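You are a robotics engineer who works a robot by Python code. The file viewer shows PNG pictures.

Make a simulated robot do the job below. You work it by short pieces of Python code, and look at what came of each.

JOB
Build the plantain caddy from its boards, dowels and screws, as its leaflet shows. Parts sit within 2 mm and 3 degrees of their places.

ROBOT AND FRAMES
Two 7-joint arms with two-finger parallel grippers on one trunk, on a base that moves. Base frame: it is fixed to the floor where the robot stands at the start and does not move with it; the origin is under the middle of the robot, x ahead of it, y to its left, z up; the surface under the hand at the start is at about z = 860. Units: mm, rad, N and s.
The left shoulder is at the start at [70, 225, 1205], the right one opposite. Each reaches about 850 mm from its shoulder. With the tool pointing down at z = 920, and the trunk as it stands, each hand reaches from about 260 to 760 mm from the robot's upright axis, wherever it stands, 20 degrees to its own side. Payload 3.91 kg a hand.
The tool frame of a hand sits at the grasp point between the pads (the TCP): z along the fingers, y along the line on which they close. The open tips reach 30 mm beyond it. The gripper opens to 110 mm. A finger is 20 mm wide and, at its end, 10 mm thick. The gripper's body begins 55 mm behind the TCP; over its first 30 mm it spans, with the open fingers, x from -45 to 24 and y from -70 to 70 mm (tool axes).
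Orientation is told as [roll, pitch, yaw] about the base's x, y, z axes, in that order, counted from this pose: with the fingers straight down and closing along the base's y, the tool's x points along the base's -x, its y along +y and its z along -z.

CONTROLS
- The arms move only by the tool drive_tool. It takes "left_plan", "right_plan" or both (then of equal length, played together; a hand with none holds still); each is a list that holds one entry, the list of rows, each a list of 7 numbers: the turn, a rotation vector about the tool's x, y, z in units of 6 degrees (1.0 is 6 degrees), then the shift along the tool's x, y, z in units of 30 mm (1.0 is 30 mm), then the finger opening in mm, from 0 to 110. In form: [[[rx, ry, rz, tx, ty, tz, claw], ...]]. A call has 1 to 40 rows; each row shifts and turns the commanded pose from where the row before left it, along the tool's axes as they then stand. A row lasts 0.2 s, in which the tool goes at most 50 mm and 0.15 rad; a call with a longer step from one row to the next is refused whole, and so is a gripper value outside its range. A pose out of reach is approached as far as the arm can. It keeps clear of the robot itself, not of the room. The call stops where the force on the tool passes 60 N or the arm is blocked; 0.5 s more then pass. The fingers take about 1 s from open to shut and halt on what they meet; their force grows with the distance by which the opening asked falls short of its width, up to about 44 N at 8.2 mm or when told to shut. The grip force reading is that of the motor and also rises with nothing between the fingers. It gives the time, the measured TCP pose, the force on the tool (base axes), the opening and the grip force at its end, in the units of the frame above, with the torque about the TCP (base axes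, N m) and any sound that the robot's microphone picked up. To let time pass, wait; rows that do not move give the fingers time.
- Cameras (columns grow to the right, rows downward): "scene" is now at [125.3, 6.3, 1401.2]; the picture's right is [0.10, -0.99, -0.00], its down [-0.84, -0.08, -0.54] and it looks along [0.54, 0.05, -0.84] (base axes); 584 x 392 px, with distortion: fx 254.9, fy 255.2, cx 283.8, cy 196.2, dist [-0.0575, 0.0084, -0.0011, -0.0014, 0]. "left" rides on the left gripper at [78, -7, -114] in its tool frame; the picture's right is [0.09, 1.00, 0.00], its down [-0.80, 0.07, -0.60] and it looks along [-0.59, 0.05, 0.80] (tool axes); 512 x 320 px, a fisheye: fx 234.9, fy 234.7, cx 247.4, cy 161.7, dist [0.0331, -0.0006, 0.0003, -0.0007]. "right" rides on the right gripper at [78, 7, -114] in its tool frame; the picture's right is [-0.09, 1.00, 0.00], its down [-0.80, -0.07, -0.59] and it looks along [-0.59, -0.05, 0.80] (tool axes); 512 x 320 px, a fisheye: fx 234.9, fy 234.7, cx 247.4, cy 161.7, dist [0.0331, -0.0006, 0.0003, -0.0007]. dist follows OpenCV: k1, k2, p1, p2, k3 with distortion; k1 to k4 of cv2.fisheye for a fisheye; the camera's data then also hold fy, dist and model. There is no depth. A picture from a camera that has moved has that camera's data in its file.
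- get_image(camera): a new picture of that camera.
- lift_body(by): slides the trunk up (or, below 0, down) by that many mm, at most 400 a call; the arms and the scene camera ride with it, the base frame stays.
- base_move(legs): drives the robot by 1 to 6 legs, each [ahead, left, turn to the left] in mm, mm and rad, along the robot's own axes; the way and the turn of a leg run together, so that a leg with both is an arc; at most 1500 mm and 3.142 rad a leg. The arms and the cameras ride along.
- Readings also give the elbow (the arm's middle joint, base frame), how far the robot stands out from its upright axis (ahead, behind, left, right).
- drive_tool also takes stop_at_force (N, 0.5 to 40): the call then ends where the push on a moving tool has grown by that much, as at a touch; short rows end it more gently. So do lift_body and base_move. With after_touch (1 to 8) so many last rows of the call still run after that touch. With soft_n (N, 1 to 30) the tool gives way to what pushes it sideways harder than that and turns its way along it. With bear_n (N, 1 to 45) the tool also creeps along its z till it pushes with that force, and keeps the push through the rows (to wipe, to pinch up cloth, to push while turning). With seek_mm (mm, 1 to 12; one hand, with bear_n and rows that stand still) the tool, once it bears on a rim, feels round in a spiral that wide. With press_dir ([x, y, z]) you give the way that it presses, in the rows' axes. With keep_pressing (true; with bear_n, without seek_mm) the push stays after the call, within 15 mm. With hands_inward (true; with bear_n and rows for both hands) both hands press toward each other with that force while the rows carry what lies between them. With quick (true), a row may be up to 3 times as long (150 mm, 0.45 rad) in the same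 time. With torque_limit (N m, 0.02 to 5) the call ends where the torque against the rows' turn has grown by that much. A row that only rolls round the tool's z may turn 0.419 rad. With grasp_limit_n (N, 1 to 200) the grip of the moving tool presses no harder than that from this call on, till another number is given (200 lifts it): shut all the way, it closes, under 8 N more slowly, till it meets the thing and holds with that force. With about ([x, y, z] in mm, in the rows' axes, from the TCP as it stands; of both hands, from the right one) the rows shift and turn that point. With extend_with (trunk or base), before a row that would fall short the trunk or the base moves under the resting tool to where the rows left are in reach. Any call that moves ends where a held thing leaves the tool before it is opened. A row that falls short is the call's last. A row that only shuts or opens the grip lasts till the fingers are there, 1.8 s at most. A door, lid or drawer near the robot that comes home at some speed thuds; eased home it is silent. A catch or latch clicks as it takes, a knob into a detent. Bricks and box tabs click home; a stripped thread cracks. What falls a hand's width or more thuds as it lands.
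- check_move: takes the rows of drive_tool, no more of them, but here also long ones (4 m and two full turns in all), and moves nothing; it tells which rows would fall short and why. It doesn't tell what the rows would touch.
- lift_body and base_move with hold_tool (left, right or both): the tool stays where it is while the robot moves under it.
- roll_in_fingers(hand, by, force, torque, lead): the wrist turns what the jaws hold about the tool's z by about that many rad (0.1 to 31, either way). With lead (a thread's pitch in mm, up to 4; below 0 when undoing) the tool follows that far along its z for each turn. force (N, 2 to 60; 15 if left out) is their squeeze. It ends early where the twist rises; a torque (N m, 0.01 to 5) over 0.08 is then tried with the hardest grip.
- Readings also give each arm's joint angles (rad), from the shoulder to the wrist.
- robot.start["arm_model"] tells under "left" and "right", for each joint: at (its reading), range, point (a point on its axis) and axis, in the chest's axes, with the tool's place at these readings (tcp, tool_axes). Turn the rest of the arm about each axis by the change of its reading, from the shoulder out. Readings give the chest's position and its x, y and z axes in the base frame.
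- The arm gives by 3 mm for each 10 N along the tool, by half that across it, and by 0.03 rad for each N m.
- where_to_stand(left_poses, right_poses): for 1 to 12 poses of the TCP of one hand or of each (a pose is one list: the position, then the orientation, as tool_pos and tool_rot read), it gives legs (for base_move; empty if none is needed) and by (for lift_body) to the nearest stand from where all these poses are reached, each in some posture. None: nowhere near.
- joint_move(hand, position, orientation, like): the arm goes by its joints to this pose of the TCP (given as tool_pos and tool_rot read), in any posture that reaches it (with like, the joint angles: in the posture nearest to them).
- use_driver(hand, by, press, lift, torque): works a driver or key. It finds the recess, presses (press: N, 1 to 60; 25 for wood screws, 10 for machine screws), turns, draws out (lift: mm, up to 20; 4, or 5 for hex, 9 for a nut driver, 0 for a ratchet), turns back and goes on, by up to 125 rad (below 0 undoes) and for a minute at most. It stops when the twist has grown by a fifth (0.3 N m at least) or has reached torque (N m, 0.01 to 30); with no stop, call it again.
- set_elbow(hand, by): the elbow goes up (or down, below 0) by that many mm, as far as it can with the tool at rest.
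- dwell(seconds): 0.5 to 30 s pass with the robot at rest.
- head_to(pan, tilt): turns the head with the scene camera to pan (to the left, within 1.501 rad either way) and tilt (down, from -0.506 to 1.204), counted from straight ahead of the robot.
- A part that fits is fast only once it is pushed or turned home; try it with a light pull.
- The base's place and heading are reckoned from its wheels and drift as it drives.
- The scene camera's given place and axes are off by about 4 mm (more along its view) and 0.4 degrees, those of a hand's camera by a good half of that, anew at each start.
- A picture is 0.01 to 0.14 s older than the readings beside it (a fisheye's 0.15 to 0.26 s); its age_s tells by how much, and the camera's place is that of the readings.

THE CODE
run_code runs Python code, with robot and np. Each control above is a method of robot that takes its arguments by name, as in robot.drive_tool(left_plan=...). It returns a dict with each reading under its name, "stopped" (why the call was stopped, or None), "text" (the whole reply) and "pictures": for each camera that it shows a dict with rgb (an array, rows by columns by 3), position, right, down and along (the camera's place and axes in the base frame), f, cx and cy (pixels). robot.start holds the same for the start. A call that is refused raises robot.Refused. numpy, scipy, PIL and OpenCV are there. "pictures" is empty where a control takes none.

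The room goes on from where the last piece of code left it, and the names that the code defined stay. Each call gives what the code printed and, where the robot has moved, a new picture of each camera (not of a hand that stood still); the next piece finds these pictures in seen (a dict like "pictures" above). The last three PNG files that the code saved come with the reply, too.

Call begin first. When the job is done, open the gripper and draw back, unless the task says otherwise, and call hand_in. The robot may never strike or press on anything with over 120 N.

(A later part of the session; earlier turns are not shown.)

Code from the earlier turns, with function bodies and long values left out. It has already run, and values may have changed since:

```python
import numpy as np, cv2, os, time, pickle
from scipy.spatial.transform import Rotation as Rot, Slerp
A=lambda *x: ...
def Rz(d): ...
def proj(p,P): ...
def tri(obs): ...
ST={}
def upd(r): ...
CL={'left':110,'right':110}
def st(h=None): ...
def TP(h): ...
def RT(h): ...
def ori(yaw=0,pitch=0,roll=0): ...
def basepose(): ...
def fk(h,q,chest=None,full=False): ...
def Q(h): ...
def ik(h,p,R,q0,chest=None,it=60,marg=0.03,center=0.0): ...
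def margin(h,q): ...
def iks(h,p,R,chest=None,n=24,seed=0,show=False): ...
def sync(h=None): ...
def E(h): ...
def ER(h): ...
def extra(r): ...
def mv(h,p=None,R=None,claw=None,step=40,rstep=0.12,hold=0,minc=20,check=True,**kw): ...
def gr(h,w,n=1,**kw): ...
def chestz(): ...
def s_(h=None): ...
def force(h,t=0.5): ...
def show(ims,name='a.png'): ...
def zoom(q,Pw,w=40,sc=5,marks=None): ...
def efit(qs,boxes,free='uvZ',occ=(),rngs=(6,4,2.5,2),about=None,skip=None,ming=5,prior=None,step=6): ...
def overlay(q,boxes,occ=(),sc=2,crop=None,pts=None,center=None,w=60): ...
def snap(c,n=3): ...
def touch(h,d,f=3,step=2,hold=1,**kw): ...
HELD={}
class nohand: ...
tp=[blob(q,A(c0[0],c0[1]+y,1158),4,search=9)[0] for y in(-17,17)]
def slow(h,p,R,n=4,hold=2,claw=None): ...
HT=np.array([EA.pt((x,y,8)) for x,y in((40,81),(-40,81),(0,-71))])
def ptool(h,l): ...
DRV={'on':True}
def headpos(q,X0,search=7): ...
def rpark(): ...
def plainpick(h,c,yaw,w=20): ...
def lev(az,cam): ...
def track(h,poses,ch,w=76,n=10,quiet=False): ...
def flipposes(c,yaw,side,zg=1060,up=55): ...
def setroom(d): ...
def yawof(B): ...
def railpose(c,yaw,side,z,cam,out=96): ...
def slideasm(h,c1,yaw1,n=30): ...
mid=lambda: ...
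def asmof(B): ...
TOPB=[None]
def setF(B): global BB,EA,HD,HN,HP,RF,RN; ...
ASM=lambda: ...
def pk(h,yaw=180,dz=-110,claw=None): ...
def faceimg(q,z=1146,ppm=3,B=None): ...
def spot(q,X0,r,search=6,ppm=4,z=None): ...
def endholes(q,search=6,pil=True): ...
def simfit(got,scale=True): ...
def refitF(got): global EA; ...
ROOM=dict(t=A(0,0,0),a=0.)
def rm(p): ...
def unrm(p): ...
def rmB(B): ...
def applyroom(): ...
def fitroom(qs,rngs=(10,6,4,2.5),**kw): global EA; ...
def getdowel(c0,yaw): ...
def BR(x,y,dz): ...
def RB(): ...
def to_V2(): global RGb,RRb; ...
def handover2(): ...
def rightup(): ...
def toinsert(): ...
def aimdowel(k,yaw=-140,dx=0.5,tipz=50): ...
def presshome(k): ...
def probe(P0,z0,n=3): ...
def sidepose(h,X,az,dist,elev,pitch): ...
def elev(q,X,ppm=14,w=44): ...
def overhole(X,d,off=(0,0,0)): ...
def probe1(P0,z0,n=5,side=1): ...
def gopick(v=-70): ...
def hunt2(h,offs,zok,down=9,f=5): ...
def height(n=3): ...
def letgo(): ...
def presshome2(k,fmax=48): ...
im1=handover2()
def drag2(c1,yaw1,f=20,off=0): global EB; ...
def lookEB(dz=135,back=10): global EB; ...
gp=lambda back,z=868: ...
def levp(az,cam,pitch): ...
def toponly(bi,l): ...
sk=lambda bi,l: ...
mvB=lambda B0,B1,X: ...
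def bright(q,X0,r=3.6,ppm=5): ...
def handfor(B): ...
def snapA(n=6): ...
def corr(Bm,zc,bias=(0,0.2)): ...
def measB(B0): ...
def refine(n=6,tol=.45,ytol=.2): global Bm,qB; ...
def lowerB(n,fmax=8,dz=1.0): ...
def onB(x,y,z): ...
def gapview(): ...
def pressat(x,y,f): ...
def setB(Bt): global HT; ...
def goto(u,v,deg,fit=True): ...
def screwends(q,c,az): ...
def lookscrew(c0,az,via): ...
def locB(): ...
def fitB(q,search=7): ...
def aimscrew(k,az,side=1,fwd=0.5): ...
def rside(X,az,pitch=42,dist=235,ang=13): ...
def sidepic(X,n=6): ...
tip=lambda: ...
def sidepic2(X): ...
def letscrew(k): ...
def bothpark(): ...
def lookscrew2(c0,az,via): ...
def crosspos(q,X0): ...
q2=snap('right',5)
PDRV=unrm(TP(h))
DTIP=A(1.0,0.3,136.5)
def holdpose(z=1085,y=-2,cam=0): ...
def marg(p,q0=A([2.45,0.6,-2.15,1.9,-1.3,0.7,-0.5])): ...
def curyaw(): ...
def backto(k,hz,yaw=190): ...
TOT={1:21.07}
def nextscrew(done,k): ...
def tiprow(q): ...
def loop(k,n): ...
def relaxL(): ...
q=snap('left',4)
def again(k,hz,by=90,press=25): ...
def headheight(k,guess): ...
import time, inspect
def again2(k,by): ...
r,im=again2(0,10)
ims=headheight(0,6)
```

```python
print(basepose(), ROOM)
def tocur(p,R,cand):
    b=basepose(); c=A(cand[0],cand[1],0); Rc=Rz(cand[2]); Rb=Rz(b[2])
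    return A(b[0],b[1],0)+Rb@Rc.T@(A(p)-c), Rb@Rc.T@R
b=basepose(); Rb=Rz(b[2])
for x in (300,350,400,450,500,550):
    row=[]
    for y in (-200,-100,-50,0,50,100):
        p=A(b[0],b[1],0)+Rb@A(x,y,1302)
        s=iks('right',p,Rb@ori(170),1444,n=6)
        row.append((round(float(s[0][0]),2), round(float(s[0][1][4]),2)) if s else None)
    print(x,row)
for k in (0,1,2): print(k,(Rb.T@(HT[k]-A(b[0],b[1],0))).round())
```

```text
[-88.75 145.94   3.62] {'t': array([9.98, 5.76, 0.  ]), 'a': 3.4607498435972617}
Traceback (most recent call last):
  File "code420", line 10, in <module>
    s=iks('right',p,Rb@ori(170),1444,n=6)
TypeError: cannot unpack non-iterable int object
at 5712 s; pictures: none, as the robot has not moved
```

```python
import subprocess,glob,re
src={}
for fn in sorted(glob.glob('/workdir/runs/start0/lib*.py'),key=lambda s:int(re.sub(r'\D','',s.split('/')[-1]) or 0)):
    t=open(fn).read()
    for m in re.finditer(r'^def (\w+)\(.*?(?=^\S|\Z)',t,re.S|re.M): src[m.group(1)]=m.group(0)
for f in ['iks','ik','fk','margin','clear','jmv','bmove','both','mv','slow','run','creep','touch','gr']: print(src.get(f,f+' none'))
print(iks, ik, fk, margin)
```

```text
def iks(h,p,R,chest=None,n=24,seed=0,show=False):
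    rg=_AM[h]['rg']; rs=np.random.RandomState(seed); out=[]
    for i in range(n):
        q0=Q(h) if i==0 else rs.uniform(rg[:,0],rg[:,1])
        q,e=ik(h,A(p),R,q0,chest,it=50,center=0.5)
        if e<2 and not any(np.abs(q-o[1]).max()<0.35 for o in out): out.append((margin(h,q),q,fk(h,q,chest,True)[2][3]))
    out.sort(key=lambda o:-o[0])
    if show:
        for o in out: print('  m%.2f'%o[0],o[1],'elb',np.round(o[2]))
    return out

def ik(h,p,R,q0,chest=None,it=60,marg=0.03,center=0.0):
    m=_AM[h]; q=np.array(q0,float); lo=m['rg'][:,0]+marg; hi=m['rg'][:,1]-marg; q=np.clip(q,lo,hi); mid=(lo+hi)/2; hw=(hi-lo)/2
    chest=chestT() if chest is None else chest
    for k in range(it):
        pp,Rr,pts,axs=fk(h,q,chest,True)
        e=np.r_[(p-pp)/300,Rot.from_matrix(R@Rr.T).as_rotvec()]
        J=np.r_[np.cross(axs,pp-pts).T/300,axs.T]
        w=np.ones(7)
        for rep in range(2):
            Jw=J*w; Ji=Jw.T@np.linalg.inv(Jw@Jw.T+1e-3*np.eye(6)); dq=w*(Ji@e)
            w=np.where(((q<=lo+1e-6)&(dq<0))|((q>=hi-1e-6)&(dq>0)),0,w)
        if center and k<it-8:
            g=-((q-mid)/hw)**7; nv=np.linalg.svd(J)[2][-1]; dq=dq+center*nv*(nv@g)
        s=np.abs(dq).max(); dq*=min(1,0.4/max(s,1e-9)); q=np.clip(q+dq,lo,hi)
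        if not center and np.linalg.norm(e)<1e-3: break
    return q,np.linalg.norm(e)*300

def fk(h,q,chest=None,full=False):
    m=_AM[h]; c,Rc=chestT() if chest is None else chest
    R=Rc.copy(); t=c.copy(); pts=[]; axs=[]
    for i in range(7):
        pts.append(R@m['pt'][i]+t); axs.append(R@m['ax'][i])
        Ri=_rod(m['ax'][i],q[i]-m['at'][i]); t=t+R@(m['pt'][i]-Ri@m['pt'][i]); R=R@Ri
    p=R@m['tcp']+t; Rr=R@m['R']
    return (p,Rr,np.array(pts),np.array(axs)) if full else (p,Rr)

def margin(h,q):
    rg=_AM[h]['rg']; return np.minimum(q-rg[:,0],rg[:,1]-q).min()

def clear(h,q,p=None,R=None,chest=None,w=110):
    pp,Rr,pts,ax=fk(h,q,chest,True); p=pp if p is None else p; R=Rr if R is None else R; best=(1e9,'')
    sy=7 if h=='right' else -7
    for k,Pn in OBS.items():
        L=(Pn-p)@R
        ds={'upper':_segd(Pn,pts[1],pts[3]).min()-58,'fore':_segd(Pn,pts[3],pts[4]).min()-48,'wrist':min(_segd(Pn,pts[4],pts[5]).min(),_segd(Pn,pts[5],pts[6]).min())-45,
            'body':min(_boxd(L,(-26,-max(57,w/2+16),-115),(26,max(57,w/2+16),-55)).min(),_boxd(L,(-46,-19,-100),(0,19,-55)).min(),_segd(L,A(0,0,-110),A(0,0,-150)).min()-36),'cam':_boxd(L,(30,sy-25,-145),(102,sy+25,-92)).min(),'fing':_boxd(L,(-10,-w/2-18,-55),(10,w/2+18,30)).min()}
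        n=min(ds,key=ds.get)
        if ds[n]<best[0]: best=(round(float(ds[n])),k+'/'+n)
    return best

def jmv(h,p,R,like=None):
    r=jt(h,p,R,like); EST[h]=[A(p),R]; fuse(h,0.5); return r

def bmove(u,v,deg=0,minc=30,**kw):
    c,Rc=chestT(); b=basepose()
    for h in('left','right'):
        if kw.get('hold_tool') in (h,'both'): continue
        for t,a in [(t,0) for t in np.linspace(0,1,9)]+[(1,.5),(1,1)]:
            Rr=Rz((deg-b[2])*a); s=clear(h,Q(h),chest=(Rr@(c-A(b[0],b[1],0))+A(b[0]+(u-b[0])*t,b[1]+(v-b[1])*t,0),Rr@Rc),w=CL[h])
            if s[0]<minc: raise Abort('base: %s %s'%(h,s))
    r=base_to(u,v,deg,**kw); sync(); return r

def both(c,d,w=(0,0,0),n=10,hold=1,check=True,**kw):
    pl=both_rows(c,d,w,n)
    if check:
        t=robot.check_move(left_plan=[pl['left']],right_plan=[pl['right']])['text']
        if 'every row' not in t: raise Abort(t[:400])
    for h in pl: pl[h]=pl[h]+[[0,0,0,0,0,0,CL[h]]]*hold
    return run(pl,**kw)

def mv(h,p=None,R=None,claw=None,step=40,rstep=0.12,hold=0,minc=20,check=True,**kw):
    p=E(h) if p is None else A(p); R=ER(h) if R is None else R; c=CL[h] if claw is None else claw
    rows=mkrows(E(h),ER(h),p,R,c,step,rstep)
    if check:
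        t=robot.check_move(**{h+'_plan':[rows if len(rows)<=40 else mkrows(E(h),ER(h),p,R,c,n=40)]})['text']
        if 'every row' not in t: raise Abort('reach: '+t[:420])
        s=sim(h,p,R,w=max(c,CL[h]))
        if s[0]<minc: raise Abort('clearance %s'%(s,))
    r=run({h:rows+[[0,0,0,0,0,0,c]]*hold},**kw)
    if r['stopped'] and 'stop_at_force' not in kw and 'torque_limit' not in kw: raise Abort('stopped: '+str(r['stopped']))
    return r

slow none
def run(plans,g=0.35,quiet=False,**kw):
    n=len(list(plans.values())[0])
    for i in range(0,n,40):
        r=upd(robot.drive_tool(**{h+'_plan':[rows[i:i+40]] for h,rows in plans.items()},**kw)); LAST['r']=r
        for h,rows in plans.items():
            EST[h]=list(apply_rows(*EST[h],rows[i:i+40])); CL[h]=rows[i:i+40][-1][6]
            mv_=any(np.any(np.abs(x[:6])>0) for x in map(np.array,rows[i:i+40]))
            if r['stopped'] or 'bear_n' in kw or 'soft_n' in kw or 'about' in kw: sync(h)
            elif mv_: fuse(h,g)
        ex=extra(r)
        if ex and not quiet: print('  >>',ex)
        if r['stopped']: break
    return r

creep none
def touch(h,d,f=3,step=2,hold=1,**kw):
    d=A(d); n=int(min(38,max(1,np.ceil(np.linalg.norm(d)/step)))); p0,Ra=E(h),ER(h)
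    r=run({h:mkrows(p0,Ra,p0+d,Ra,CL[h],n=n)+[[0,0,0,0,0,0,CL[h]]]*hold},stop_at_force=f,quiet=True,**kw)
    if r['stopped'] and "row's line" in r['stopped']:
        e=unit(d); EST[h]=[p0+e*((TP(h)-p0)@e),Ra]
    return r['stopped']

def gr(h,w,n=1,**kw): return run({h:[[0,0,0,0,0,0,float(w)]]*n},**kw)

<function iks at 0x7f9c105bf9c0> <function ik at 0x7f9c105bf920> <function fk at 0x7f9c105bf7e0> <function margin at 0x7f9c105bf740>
at 5712 s; pictures: none, as the robot has not moved
```

```python
b=basepose(); Rb=Rz(b[2])
for x in (300,350,400,450,500,550):
    row=[]
    for y in (-300,-200,-100,0,100):
        p=A(b[0],b[1],0)+Rb@A(x,y,1302)
        s=iks('right',p,Rb@ori(170),None,n=6)
        row.append((round(float(s[0][0]),2), round(float(s[0][1][4]),2)) if s else None)
    print(x,row)
for k in (0,1,2): print(k,(Rb.T@(HT[k]-A(b[0],b[1],0))).round())
print(ST['trunk travel left (down, up)'])
```

```text
300 [None, None, (0.11, -1.2), (0.32, -1.1), (0.34, -1.06)]
350 [None, (0.17, -1.15), (0.26, -1.2), (0.36, -1.11), (0.33, -1.08)]
400 [(0.15, -1.31), (0.14, -1.17), (0.26, -1.2), (0.34, -1.13), (0.3, -1.11)]
450 [(0.19, -1.17), (0.16, -1.31), (0.25, -1.21), (0.32, -1.15), (0.24, -1.14)]
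500 [(0.11, -1.19), (0.17, -1.3), (0.24, -1.22), (0.29, -1.18), (0.15, -1.17)]
550 [(0.09, -1.37), (0.17, -1.3), (0.22, -1.24), (0.25, -1.21), None]
0 [ 512.   17. 1162.]
1 [ 464.  -46. 1162.]
2 [ 368.   78. 1162.]
[-940.0, 0.0]
at 5712 s; pictures: none, as the robot has not moved
```

```python
h='right'
R=ori(190); P=TOPB[0].pt((10,45,-8))
with nohand(): mv(h,P+A(0,0,25)-R@DTIP,R,hold=2,minc=5)
slow(h,P+A(0,0,5)-R@DTIP,R,n=6,hold=2)
st=touch(h,A(0,0,-12),f=2.5,step=0.6); print(st,ptool(h,DTIP),force(h,.5))
q=snap(h,5)
tp=q['tool'][0]+q['tool'][1]@DTIP
im1=zoom(q,tp,22,8,[tp])
slow(h,E(h)+A(0,0,30),R,n=6,hold=3); q2=snap(h,5); tp2=q2['tool'][0]+q2['tool'][1]@DTIP
show([im1,zoom(q2,tp2,22,8,[tp2]),zoom(q2,tp2-A(0,0,-60),60,3,[tp2,q2['tool'][0]+q2['tool'][1]@A(0,0,60)])])
print(ST['right_gripper_width'],ST['right_grasp_force'])
```

```text
Traceback (most recent call last):
  File "code423", line 3, in <module>
    with nohand(): mv(h,P+A(0,0,25)-R@DTIP,R,hold=2,minc=5)
                   ~~^^^^^^^^^^^^^^^^^^^^^^^^^^^^^^^^^^^^^^
TypeError: 'numpy.ndarray' object is not callable
at 5713 s; pictures: scene, right
```

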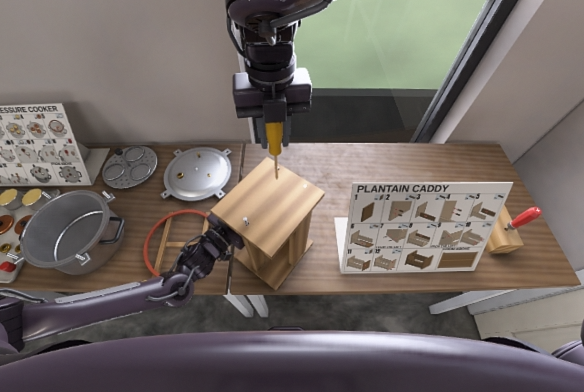

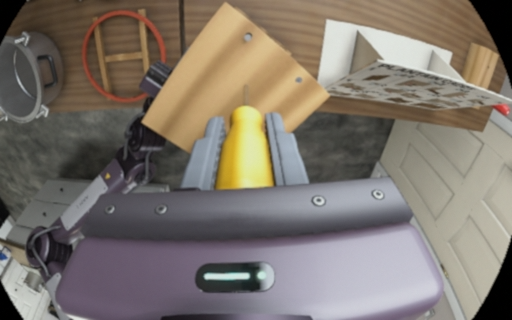

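```python
exec(src['P'])
h='right'; sync(h)
R_=ori(190); p_=TOPB[0].pt((10,45,-8)); print(ptool(h,DTIP),p_)
slow(h,p_+A(0,0,6)-R_@DTIP,R_,n=6,hold=2)
st=touch(h,A(0,0,-14),f=2.5,step=0.6); print(st,ptool(h,DTIP),force(h,.5))
q=snap(h,5)
tp=q['tool'][0]+q['tool'][1]@DTIP
im1=zoom(q,tp,22,8,[tp])
slow(h,E(h)+A(0,0,30),R_,n=6,hold=3); q2=snap(h,5); tp2=q2['tool'][0]+q2['tool'][1]@DTIP
show([im1,zoom(q2,tp2,22,8,[tp2])])
print(ST['right_gripper_width'],ST['right_grasp_force'])
```

```text
[ 374.39  191.95 1186.2 ] [ 374.95  190.75 1162.  ]
stopped in row 18 (right hand): the force on the tool changed by as much as was asked; the commanded pose now lies on the row's line, as far along as the tool got [ 374.95  190.75 1160.3 ] [-0.15 -0.17 -0.2 ]
26.5 44.8
at 5722 s; pictures: scene, right, a.png
```

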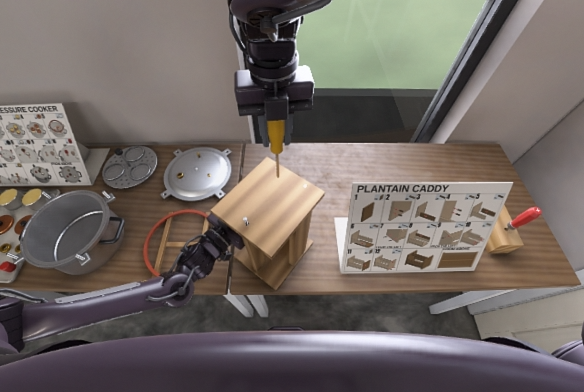

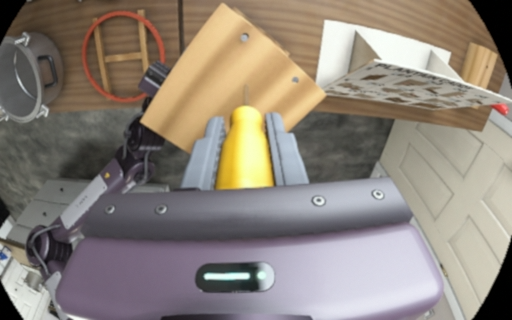

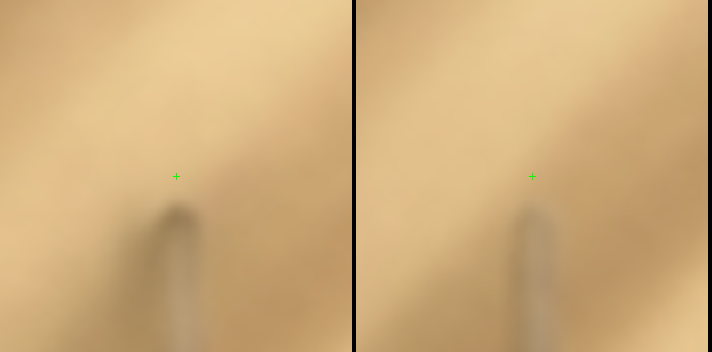

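```python
h='right'; ims=[]; QS={}
p_=TOPB[0].pt((0,30,-8))+A(0,0,40)
for yaw in (270,180,90):
    backto(0,30,yaw); R_=ori(yaw)
    with nohand(): mv(h,p_-R_@DTIP,R_,hold=4,minc=5)
    qs=snap('scene',8); QS[yaw]=(qs,TP(h).copy(),RT(h).copy())
    pts=[TP(h)+RT(h)@A(0,0,z) for z in (0,60,100,135)]
    ims.append(zoom(qs,pts[1],48,6,pts))
show(ims)
```

```text
at 5737 s; pictures: scene, right, a.png
```

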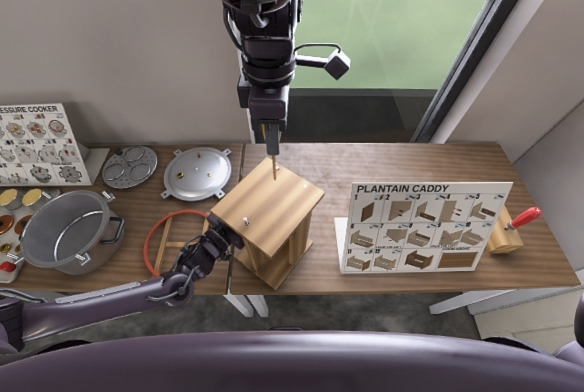

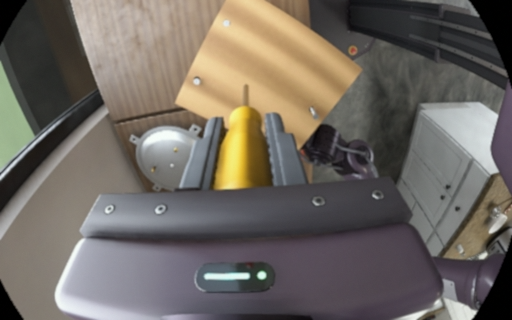

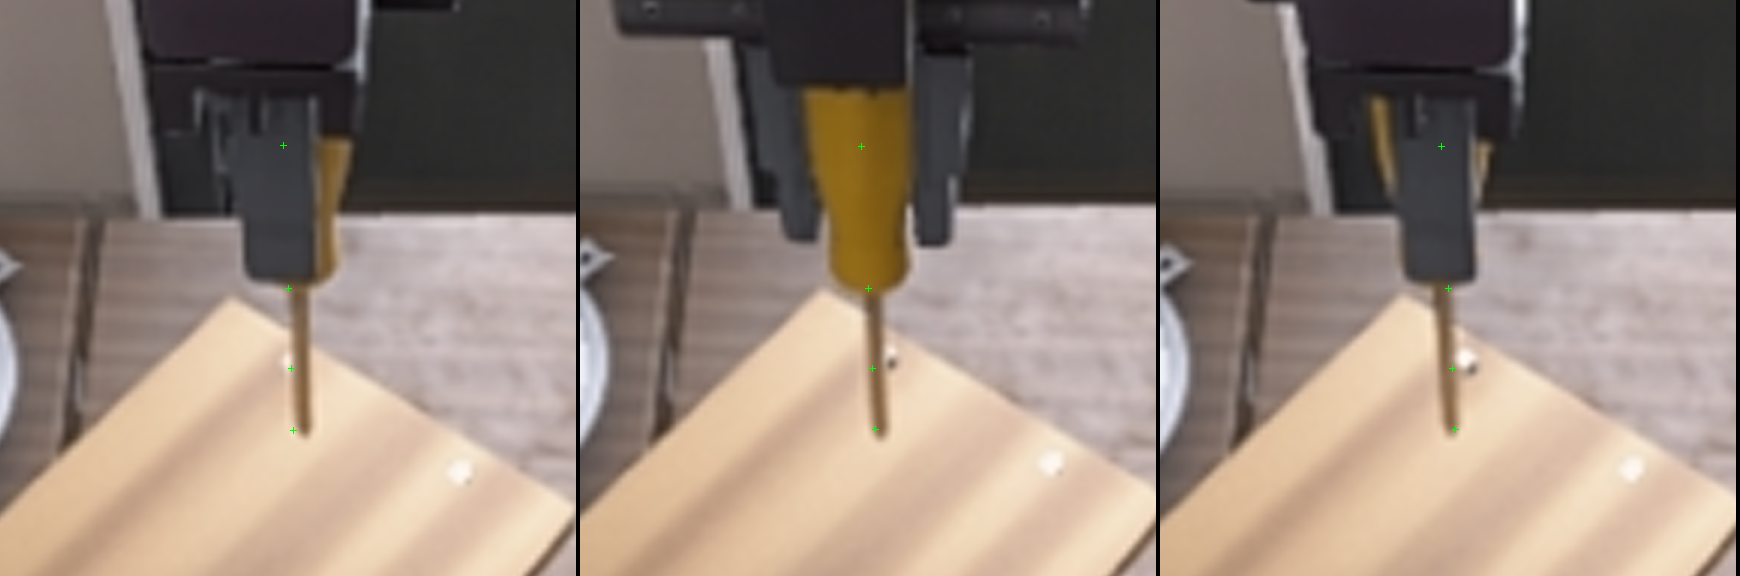

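```python
DTIP=A(-2.3,0.3,135.2)
TOT[0]=57
HT[0][:2]=(420,194.7)
backto(0,30,190)
with nohand(): mv('right',HT[0]+A(0,0,28)-ori(190)@DTIP,ori(190),hold=2,minc=5)
r,im=again2(0,10)
if im is not None: show([im])
```

```text
Traceback (most recent call last):
  File "code427", line 5, in <module>
    with nohand(): mv('right',HT[0]+A(0,0,28)-ori(190)@DTIP,ori(190),hold=2,minc=5)
                   ~~^^^^^^^^^^^^^^^^^^^^^^^^^^^^^^^^^^^^^^^^^^^^^^^^^^^^^^^^^^^^^^
Abort: clearance (2, 'asm/driver')
at 5741 s; pictures: scene, right
```

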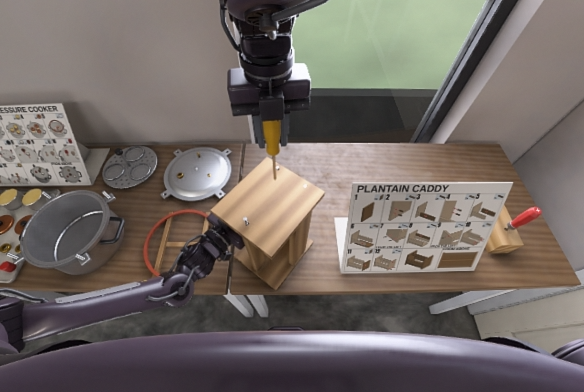

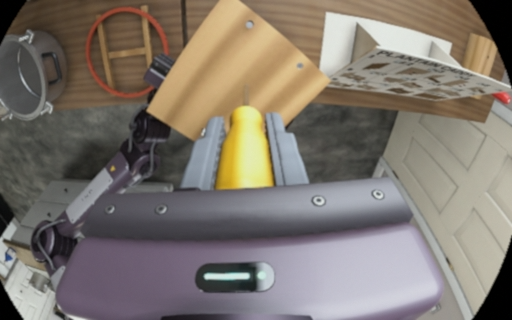

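```python
with nohand(): mv('right',HT[0]+A(0,0,28)-ori(190)@DTIP,ori(190),hold=2,minc=-5)
t0=ST['clock']
r,im=again2(0,10); print(ST['clock']-t0)
if im is not None: show([im])
```

```text
head [ 420.   194.3 1169.7] [-0.  -0.4  0. ] 0.81
  Lz 1056.9 1056.9 chest 1445.5 turned: 9.966 | tip [ 420.5  193.8 1165.8] lean 1.4 w 26.5 | L [ 375.5  268.1 1061.1] [-1.8 -0.6 -5. ] [-0.02 -0.15  0.04]
  chest 1445.5
{1: 83.69200000000001, 0: 66.966}
44.0
at 5786 s; pictures: scene, right, a.png
```

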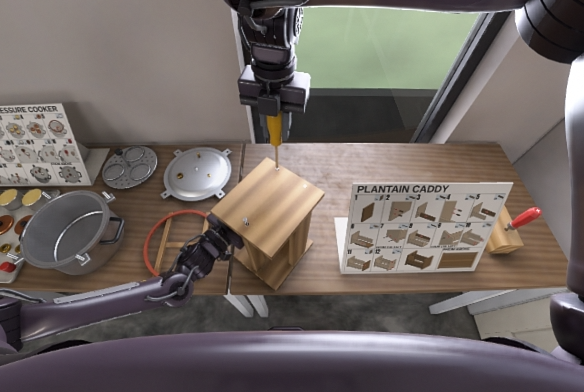

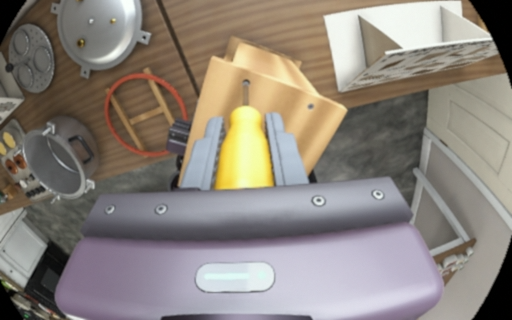

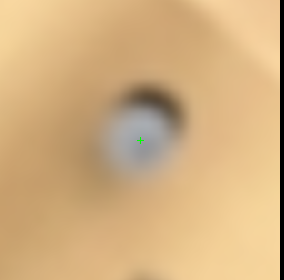

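```python
t0=ST['clock']
r,im=again2(0,6); print(ST['clock']-t0)
if im is not None: show([im])
```

```text
head [ 421.4  194.9 1166.8] [1.4 0.2 0. ] 0.82
  Lz 1061.6 1061.3 chest 1445.1 turned: 5.969 | tip [ 419.7  195.4 1163.2] lean 1.2 w 26.5 | L [ 374.1  265.9 1058.4] [ 1.3 -0.   2.9] [-0.11 -0.16 -0.06]
  chest 1443.2
{1: 83.69200000000001, 0: 72.93499999999999}
35.100000000000364
at 5821 s; pictures: scene, right, a.png
```

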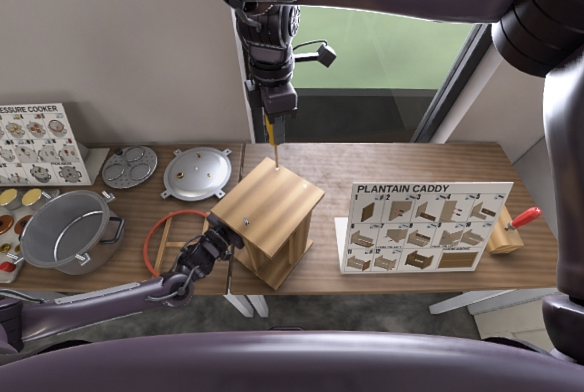

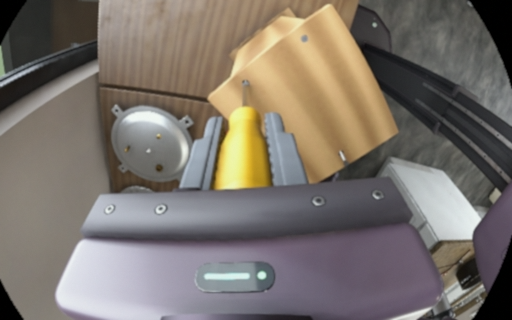

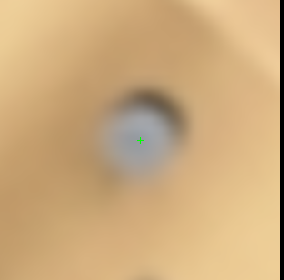

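```python
t0=ST['clock']; TOT[0]=74.5
r,im=again2(0,18); print(ST['clock']-t0, r and r['stopped'])
if im is not None: show([im])
```

```text
head [ 420.5  194.7 1164.7] [ 0.5 -0.   0. ] 0.77
  Lz 1058.2 1058.0 chest 1445.7 turned: 9.338 | stopped: the driver slides in the grip | tip [ 422.6  195.7 1160.9] lean 1.6 w 27.2 | L [ 374.1  265.8 1058.1] [ 1.6 -0.  -4. ] [ 0.01  0.11 -0.25]
  chest 1445.6
{1: 83.69200000000001, 0: 83.838}
49.80000000000018 the driver slides in the grip
at 5871 s; pictures: scene, right, a.png
```

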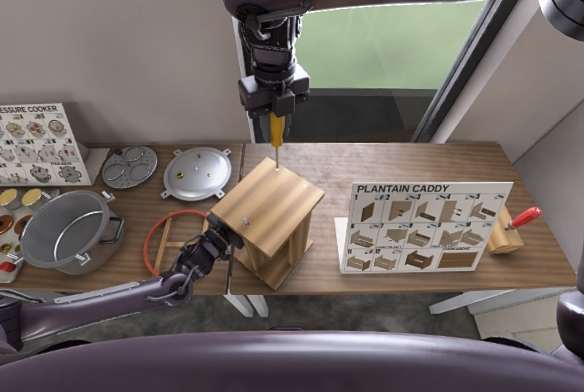

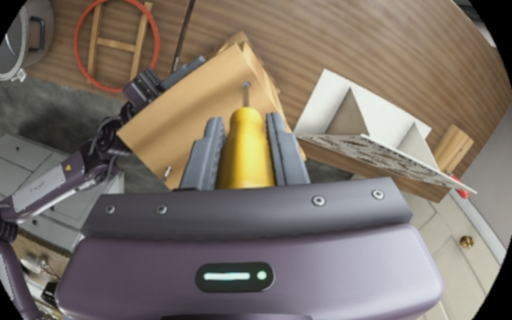

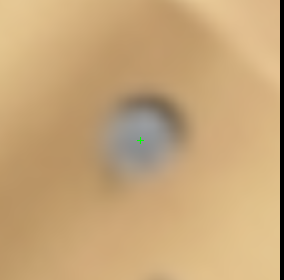

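```python
print(force('right',.5))
slow('right',E('right')+A(0,0,8),ER('right'),n=4,hold=2)
ims=headheight(0,1); 
ims+=headheight(1,0); show(ims)
```

```text
[-0.55  0.66  4.1 ]
(array([ 419.95,  194.59, 1162.77]), [0.23, 0.14, 0.3]) [ 420.   194.7 1162. ]
(array([ 375.67,  129.04, 1163.86]), [0.27, 0.6, 0.59]) [ 376.8   129.17 1162.  ]
at 5905 s; pictures: scene, right, a.png
```

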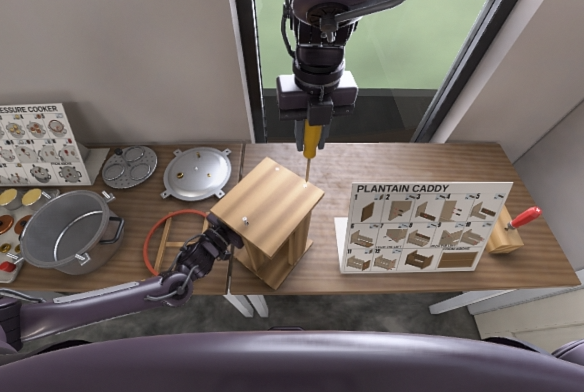

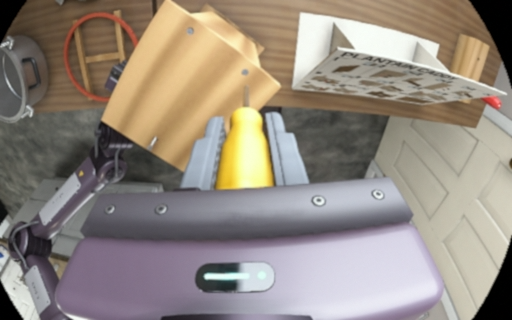

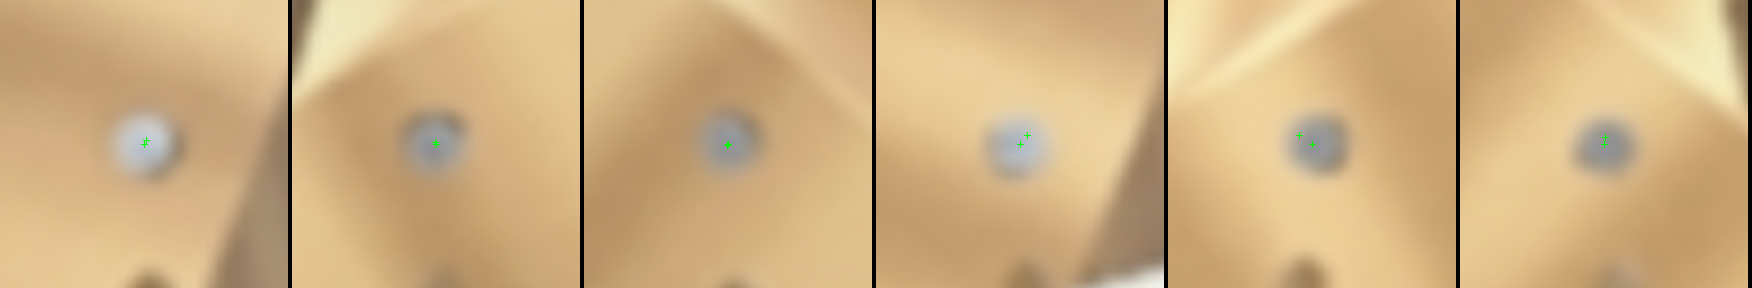

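```python
def tipview(yaws=(270,90,180,)):
    h='right'; ims=[]
    p_=TOPB[0].pt((0,30,-8))+A(0,0,40)
    for yaw in yaws:
        backto(0,30,yaw); R_=ori(yaw)
        with nohand(): mv(h,p_-R_@A(0,0,135),R_,hold=4,minc=5)
        qs=snap('scene',8); QS[yaw]=(qs,TP(h).copy(),RT(h).copy())
        pts=[TP(h)+RT(h)@A(0,0,z) for z in (0,60,100,135)]
        ims.append(zoom(qs,pts[1],48,6,pts))
    return ims
def tipz(p_,yaw=190,f=2.0,h0=4):
    h='right'; R_=ori(yaw)
    slow(h,p_+A(0,0,h0+4)-R_@DTIP,R_,n=max(3,int(np.linalg.norm(ptool(h,DTIP)-p_)/15)),hold=1)
    slow(h,p_+A(0,0,h0)-R_@DTIP,R_,n=2,hold=2)
    st=touch(h,A(0,0,-h0-7),f=f,step=0.35); fz=force(h,.5); z=(TP(h)+RT(h)@DTIP)
    slow(h,E(h)+A(0,0,8),R_,n=3,hold=1)
    return z.round(2), round(float(fz[2]),1), bool(st)
ims=tipview(); show(ims)
backto(0,30,190)
print(tipz(TOPB[0].pt((10,45,-8))))
```

```text
(array([ 375.03,  190.4 , 1162.1 ]), -0.4, True)
at 5934 s; pictures: scene, right, left, a.png
```

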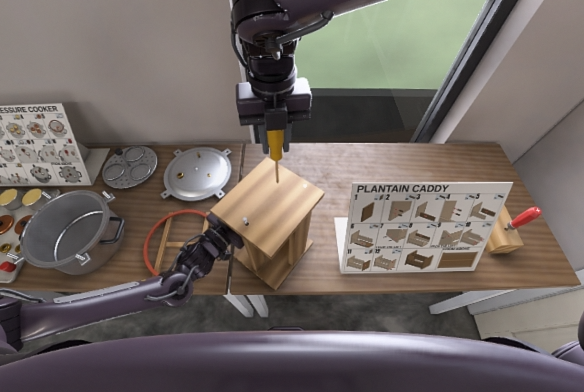

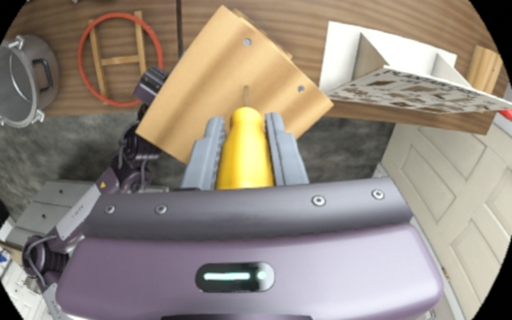

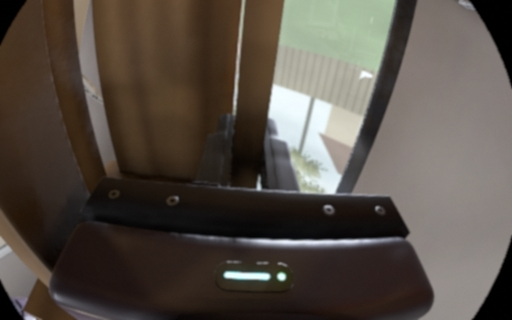

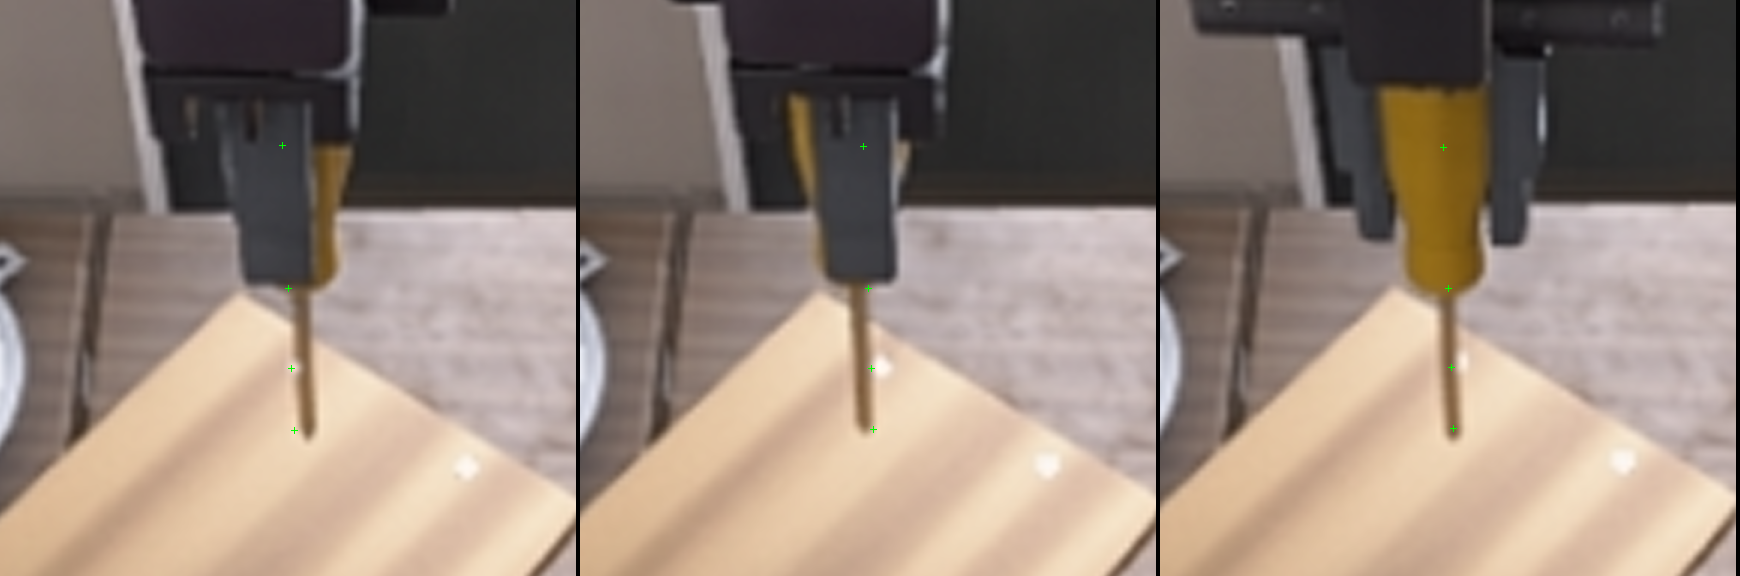

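```python
DTIP=A(-3.5,-0.4,135.2)
HT[0][:2]=(420,194.6); HT[1][:2]=(375.7,129.0)
ex=TOPB[0].R[:,0]; ey=TOPB[0].R[:,1]
for k in (0,1):
    for nm,d in (('board+',ex*9),('rim+',ex*2.8),('mid',ex*0),('rim-',-ex*2.8),('board-',-ex*9)):
        print(k,nm,tipz(HT[k]+d,h0=3))
```

```text
0 board+ (array([ 424.95,  201.59, 1160.6 ]), -0.1, True)
0 rim+ (array([ 421.37,  196.74, 1162.5 ]), 0.4, True)
0 mid (array([ 420.85,  194.19, 1161.32]), -0.9, True)
0 rim- (array([ 417.87,  192.43, 1161.81]), -0.9, True)
0 board- (array([ 414.98,  187.81, 1162.01]), -0.2, True)
1 board+ (array([ 380.44,  136.2 , 1163.71]), -1.3, True)
1 rim+ (array([ 378.  ,  132.08, 1163.41]), -0.6, True)
1 mid (array([ 376.3 ,  128.63, 1162.19]), 0.1, True)
1 rim- (array([ 374.8 ,  126.31, 1162.99]), -0.5, True)
1 board- (array([ 372.11,  120.51, 1163.19]), -0.8, True)
at 6014 s; pictures: scene, right
```

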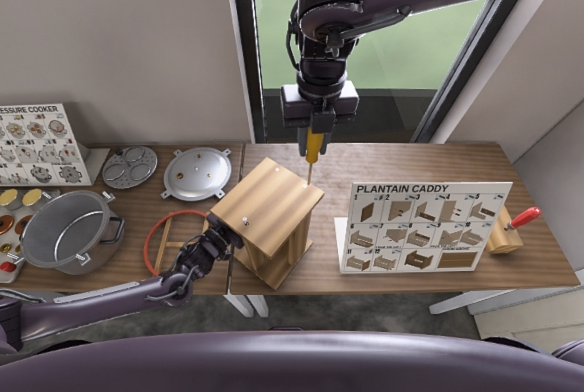

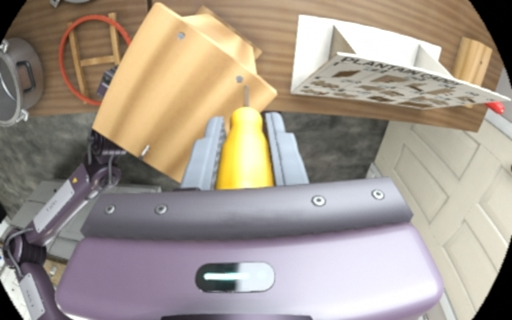

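```python
print(ST['right_gripper_width'],ST['right_grasp_force'],CL)
q=snap('right',8)
from PIL import Image
im=Image.fromarray(np.clip(q['rgb'],0,255).astype('uint8')).crop((170,70,330,210)).resize((960,840),Image.BICUBIC); im.save('a.png')
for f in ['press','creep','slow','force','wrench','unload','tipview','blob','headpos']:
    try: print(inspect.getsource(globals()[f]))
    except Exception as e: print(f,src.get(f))
print(PDRV, DRV, HELD)
```

```text
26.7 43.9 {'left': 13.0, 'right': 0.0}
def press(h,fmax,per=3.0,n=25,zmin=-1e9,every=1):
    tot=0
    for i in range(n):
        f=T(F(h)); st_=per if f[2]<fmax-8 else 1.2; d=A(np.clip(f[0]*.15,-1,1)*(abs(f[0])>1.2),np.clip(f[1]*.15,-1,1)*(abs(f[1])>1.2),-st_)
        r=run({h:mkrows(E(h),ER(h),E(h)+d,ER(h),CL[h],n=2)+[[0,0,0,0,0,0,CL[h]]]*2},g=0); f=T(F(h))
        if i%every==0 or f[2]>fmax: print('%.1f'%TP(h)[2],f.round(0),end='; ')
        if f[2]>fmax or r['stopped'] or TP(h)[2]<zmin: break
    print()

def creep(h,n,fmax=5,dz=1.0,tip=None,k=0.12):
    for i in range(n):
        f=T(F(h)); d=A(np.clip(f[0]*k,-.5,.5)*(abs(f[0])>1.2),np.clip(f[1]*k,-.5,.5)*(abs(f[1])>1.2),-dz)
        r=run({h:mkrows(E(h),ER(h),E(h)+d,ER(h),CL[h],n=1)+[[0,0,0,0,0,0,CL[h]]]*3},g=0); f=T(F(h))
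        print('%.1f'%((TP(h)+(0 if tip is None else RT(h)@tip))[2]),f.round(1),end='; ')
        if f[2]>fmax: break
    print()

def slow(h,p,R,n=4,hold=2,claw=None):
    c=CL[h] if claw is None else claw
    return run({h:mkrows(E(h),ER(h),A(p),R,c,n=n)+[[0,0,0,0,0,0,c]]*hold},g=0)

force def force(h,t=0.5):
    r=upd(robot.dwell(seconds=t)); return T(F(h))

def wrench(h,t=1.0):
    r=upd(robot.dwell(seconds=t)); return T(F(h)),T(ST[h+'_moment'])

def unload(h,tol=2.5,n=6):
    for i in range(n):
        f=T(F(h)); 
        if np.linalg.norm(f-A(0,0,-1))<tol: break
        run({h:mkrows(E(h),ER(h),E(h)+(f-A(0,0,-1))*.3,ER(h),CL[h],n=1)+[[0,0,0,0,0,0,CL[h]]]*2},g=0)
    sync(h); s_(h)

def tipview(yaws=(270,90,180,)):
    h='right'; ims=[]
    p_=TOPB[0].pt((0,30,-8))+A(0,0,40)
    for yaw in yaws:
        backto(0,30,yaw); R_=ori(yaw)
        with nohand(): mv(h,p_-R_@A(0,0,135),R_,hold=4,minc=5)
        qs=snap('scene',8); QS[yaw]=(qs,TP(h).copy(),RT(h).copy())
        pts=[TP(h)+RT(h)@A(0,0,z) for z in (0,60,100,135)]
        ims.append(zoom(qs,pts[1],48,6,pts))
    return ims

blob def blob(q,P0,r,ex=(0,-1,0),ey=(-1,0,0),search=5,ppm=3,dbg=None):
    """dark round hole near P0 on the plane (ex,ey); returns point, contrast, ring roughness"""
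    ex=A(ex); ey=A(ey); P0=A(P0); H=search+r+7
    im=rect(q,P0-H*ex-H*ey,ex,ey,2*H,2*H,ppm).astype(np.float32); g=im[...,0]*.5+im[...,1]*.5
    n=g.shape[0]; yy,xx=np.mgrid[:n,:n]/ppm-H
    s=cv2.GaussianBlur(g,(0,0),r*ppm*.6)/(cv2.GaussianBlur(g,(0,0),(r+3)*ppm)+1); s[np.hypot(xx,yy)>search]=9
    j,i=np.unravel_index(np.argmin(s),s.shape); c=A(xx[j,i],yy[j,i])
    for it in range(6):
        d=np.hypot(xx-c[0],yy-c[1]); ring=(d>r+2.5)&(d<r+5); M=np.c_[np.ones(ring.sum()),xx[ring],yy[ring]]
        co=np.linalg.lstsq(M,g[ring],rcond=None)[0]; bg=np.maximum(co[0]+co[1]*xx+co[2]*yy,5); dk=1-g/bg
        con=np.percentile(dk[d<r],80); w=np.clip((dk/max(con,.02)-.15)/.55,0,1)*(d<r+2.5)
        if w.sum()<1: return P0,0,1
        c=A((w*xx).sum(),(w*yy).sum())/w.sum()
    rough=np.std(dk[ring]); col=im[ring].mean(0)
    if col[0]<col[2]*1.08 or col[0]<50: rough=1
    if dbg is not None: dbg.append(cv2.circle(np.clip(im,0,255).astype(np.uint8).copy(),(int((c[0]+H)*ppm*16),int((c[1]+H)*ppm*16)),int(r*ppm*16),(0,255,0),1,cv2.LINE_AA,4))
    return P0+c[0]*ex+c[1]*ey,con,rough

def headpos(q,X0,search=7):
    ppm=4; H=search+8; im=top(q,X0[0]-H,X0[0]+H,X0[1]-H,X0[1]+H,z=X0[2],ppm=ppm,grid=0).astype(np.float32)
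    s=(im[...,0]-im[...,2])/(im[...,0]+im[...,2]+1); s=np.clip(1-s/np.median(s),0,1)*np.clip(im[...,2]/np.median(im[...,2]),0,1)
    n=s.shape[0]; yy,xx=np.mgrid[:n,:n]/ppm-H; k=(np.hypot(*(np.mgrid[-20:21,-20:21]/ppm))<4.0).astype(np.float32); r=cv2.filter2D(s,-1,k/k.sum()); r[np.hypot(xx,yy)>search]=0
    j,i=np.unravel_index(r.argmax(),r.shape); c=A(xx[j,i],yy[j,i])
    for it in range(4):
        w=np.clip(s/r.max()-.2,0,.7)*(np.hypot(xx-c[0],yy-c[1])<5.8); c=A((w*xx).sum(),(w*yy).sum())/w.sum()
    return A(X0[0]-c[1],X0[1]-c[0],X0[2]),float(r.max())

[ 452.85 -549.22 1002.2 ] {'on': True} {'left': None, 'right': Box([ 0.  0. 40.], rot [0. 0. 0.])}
at 6014 s; pictures: a.png
```

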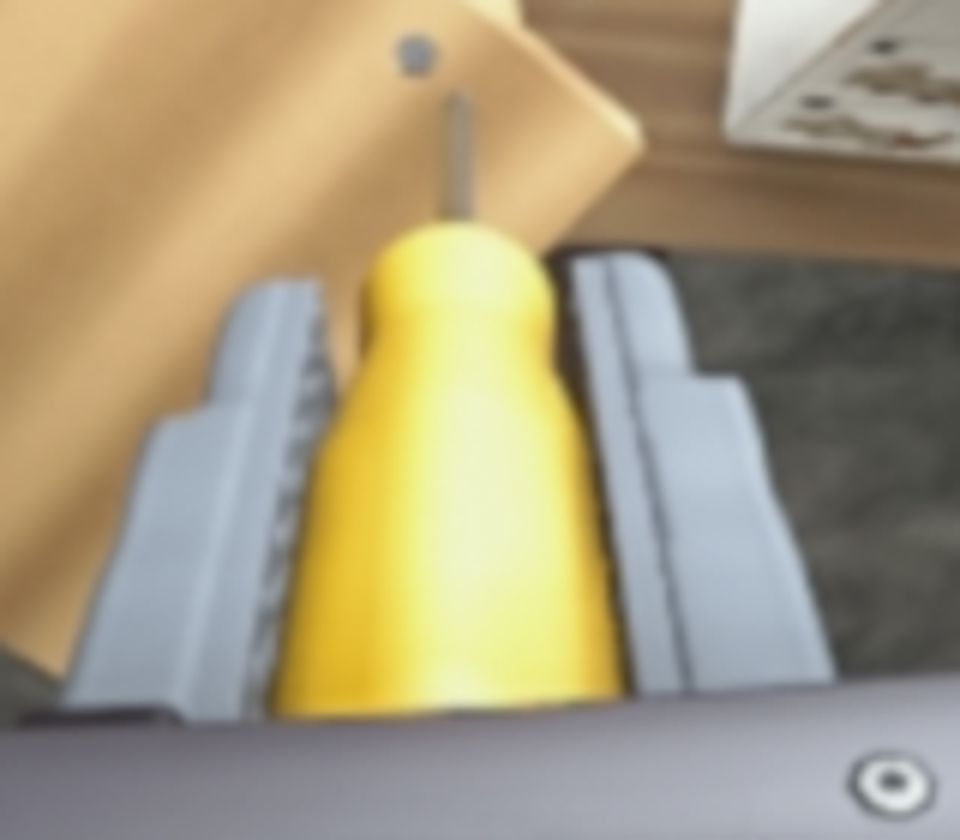

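```python
h='right'
slow(h,E(h)+A(0,0,35),ER(h),n=5,hold=1)
hs=HT.copy(); SC=[2]; setB(TOPB[0]); HT[0]=hs[0]; HT[1]=hs[1]; HT[2][:2]+=(-1.3,-0.6)
with nohand(): mv(h,HT[2]+A(0,0,24+20)-ori(190)@DTIP,ori(190),hold=2,minc=8)
TOT[2]=0; t0=ST['clock']
r,im=again2(2,14); print(ST['clock']-t0); print(r and r['text'])
if im is not None: show([im])
```

```text
head [ 274.2  248.8 1186. ] [2.3 2.  0. ] 0.8
  Lz 1059.9 1059.3 chest 1446.0 turned: 1.571 | stopped: the bit has slid off the head | tip [ 272.2  251.1 1178.2] lean 2.3 w 26.7 | L [ 375.3  265.4 1067.8] [ -0.1  -0.1 -12. ] [ 0.33 -0.16 -0.11]
  chest 1446.4
{1: 83.69200000000001, 0: 83.838, 2: 1.571}
40.100000000000364
clock: 6057.6
left_tool_pos: [293.8, 353.5, 1067.8]
left_tool_rot: [0.569, -1.556, -0.916]
left_force: [-0.1, -0.1, -12.0]
left_moment: [0.36, -0.07, -0.11]
left_gripper_width: 16.2
left_grasp_force: 16.4
left_joint angles: [0.346, 0.89, -1.407, 1.738, 0.691, 0.185, 0.77]
left_elbow: [-129.6, 584.5, 1252.7]
right_tool_pos: [199.9, 313.6, 1313.4]
right_tool_rot: [-0.005, 0.039, -0.27]
right_force: [-0.4, -0.5, -0.3]
right_moment: [-0.01, 0.05, 0.02]
right_gripper_width: 26.7
right_grasp_force: 43.6
right_joint angles: [2.63, -0.11, -2.164, 1.829, -0.513, 0.862, -2.018]
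right_elbow: [147.1, 20.5, 1699.4]
trunk travel left (down, up): [-941.0, -1.0]
robot x, y, heading: [-123.5, 118.0, 0.325]
stands out: [506.0, 265.0, 520.0, 283.0]
chest position: [-119.0, 121.1, 1446.4]
chest axes: [[0.9484, 0.3169, -0.0041], [-0.3169, 0.9484, -0.0016], [0.0034, 0.0028, 1.0]]
head pan, tilt: [0.0, 1.0]
stops so far: 2, the hardest at 84 N
turned: 1.571
stopped: the bit has slid off the head
at 6058 s; pictures: scene, right, left, a.png
```

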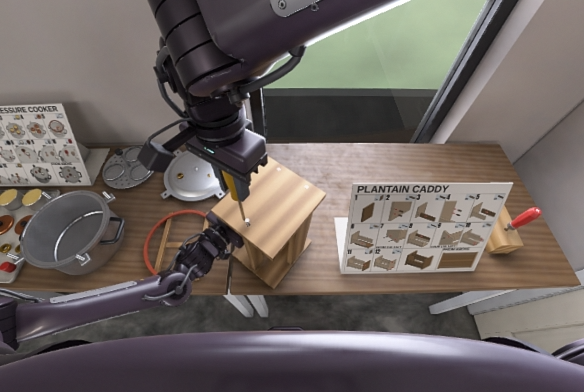

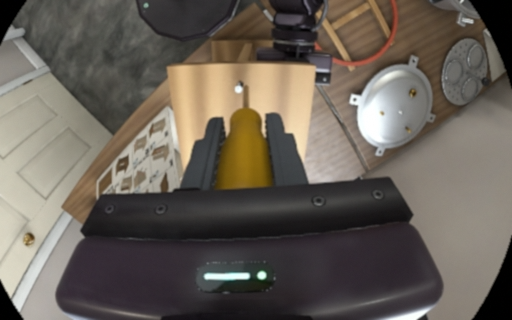

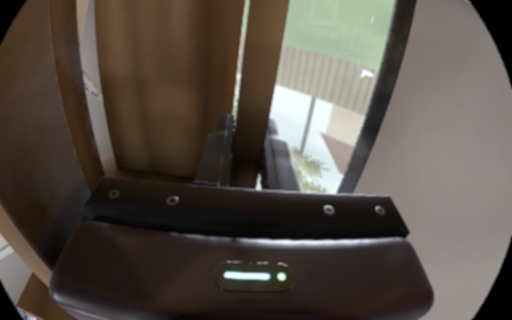

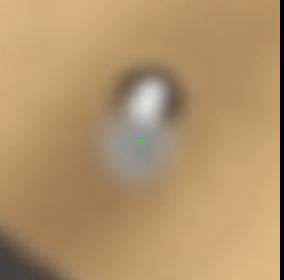

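```python
h='right'
slow(h,E(h)+A(0,0,22),ER(h),n=8,hold=1)
sync('left')
for i in range(6):
    f=force('left',.5); print(f.round(1),TP('left').round(1))
    if f[2]>-1.5: break
    slow('left',E('left')+A(0,0,-1.5),ER('left'),n=2,hold=2)
gr('left',22,n=6); print(force('left',.5),ST['left_gripper_width'])
sync('left'); p_,R_=holdpose(1055,2,180); print(p_,TP('left'),np.degrees(Rot.from_matrix(R_@RT('left').T).as_rotvec()))
qs=snap('scene',4); Bs=efit([qs],ASM(),'uvZ',rngs=(6,4,2.5,2)); print(Bs[-1],TOPB[0])
show([overlay(qs,Bs)] if False else [zoom(qs,TOPB[0].c,90,5,[TOPB[0].pt((sx*85,sy*95,-8)) for sx in(-1,1) for sy in(-1,1)])])
```

```text
[ -0.3  -0.  -10.9] [ 375.2  265.4 1067.8]
[  0.8  -1.3 -11.6] [ 374.7  267.2 1067. ]
[ 0.4  1.4 -9.3] [ 375.9  268.  1066.7]
[ 0.7  2.7 -6.8] [ 375.2  268.1 1065.6]
[ 1.8  4.6 -3.1] [ 375.5  267.8 1065.4]
[ 0.9  3.3 -5.1] [ 375.4  267.4 1064.8]
[0.42 0.41 0.1 ] 22.2
[ 374.58  267.02 1055.  ] [ 375.49  264.63 1067.1 ] [-0.36 -0.27  0.62]
fit shift [-1.02 -1.03  0.  ] turn deg [ 0.    0.   -0.45] n 382 med px 0.35
Box([ 331.1  206.7 1154. ], rot [159.29  83.83   0.  ]) Box([ 332.1  207.6 1154. ], rot [158.96  84.46   0.  ])
at 6071 s; pictures: scene, right, left, a.png
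```

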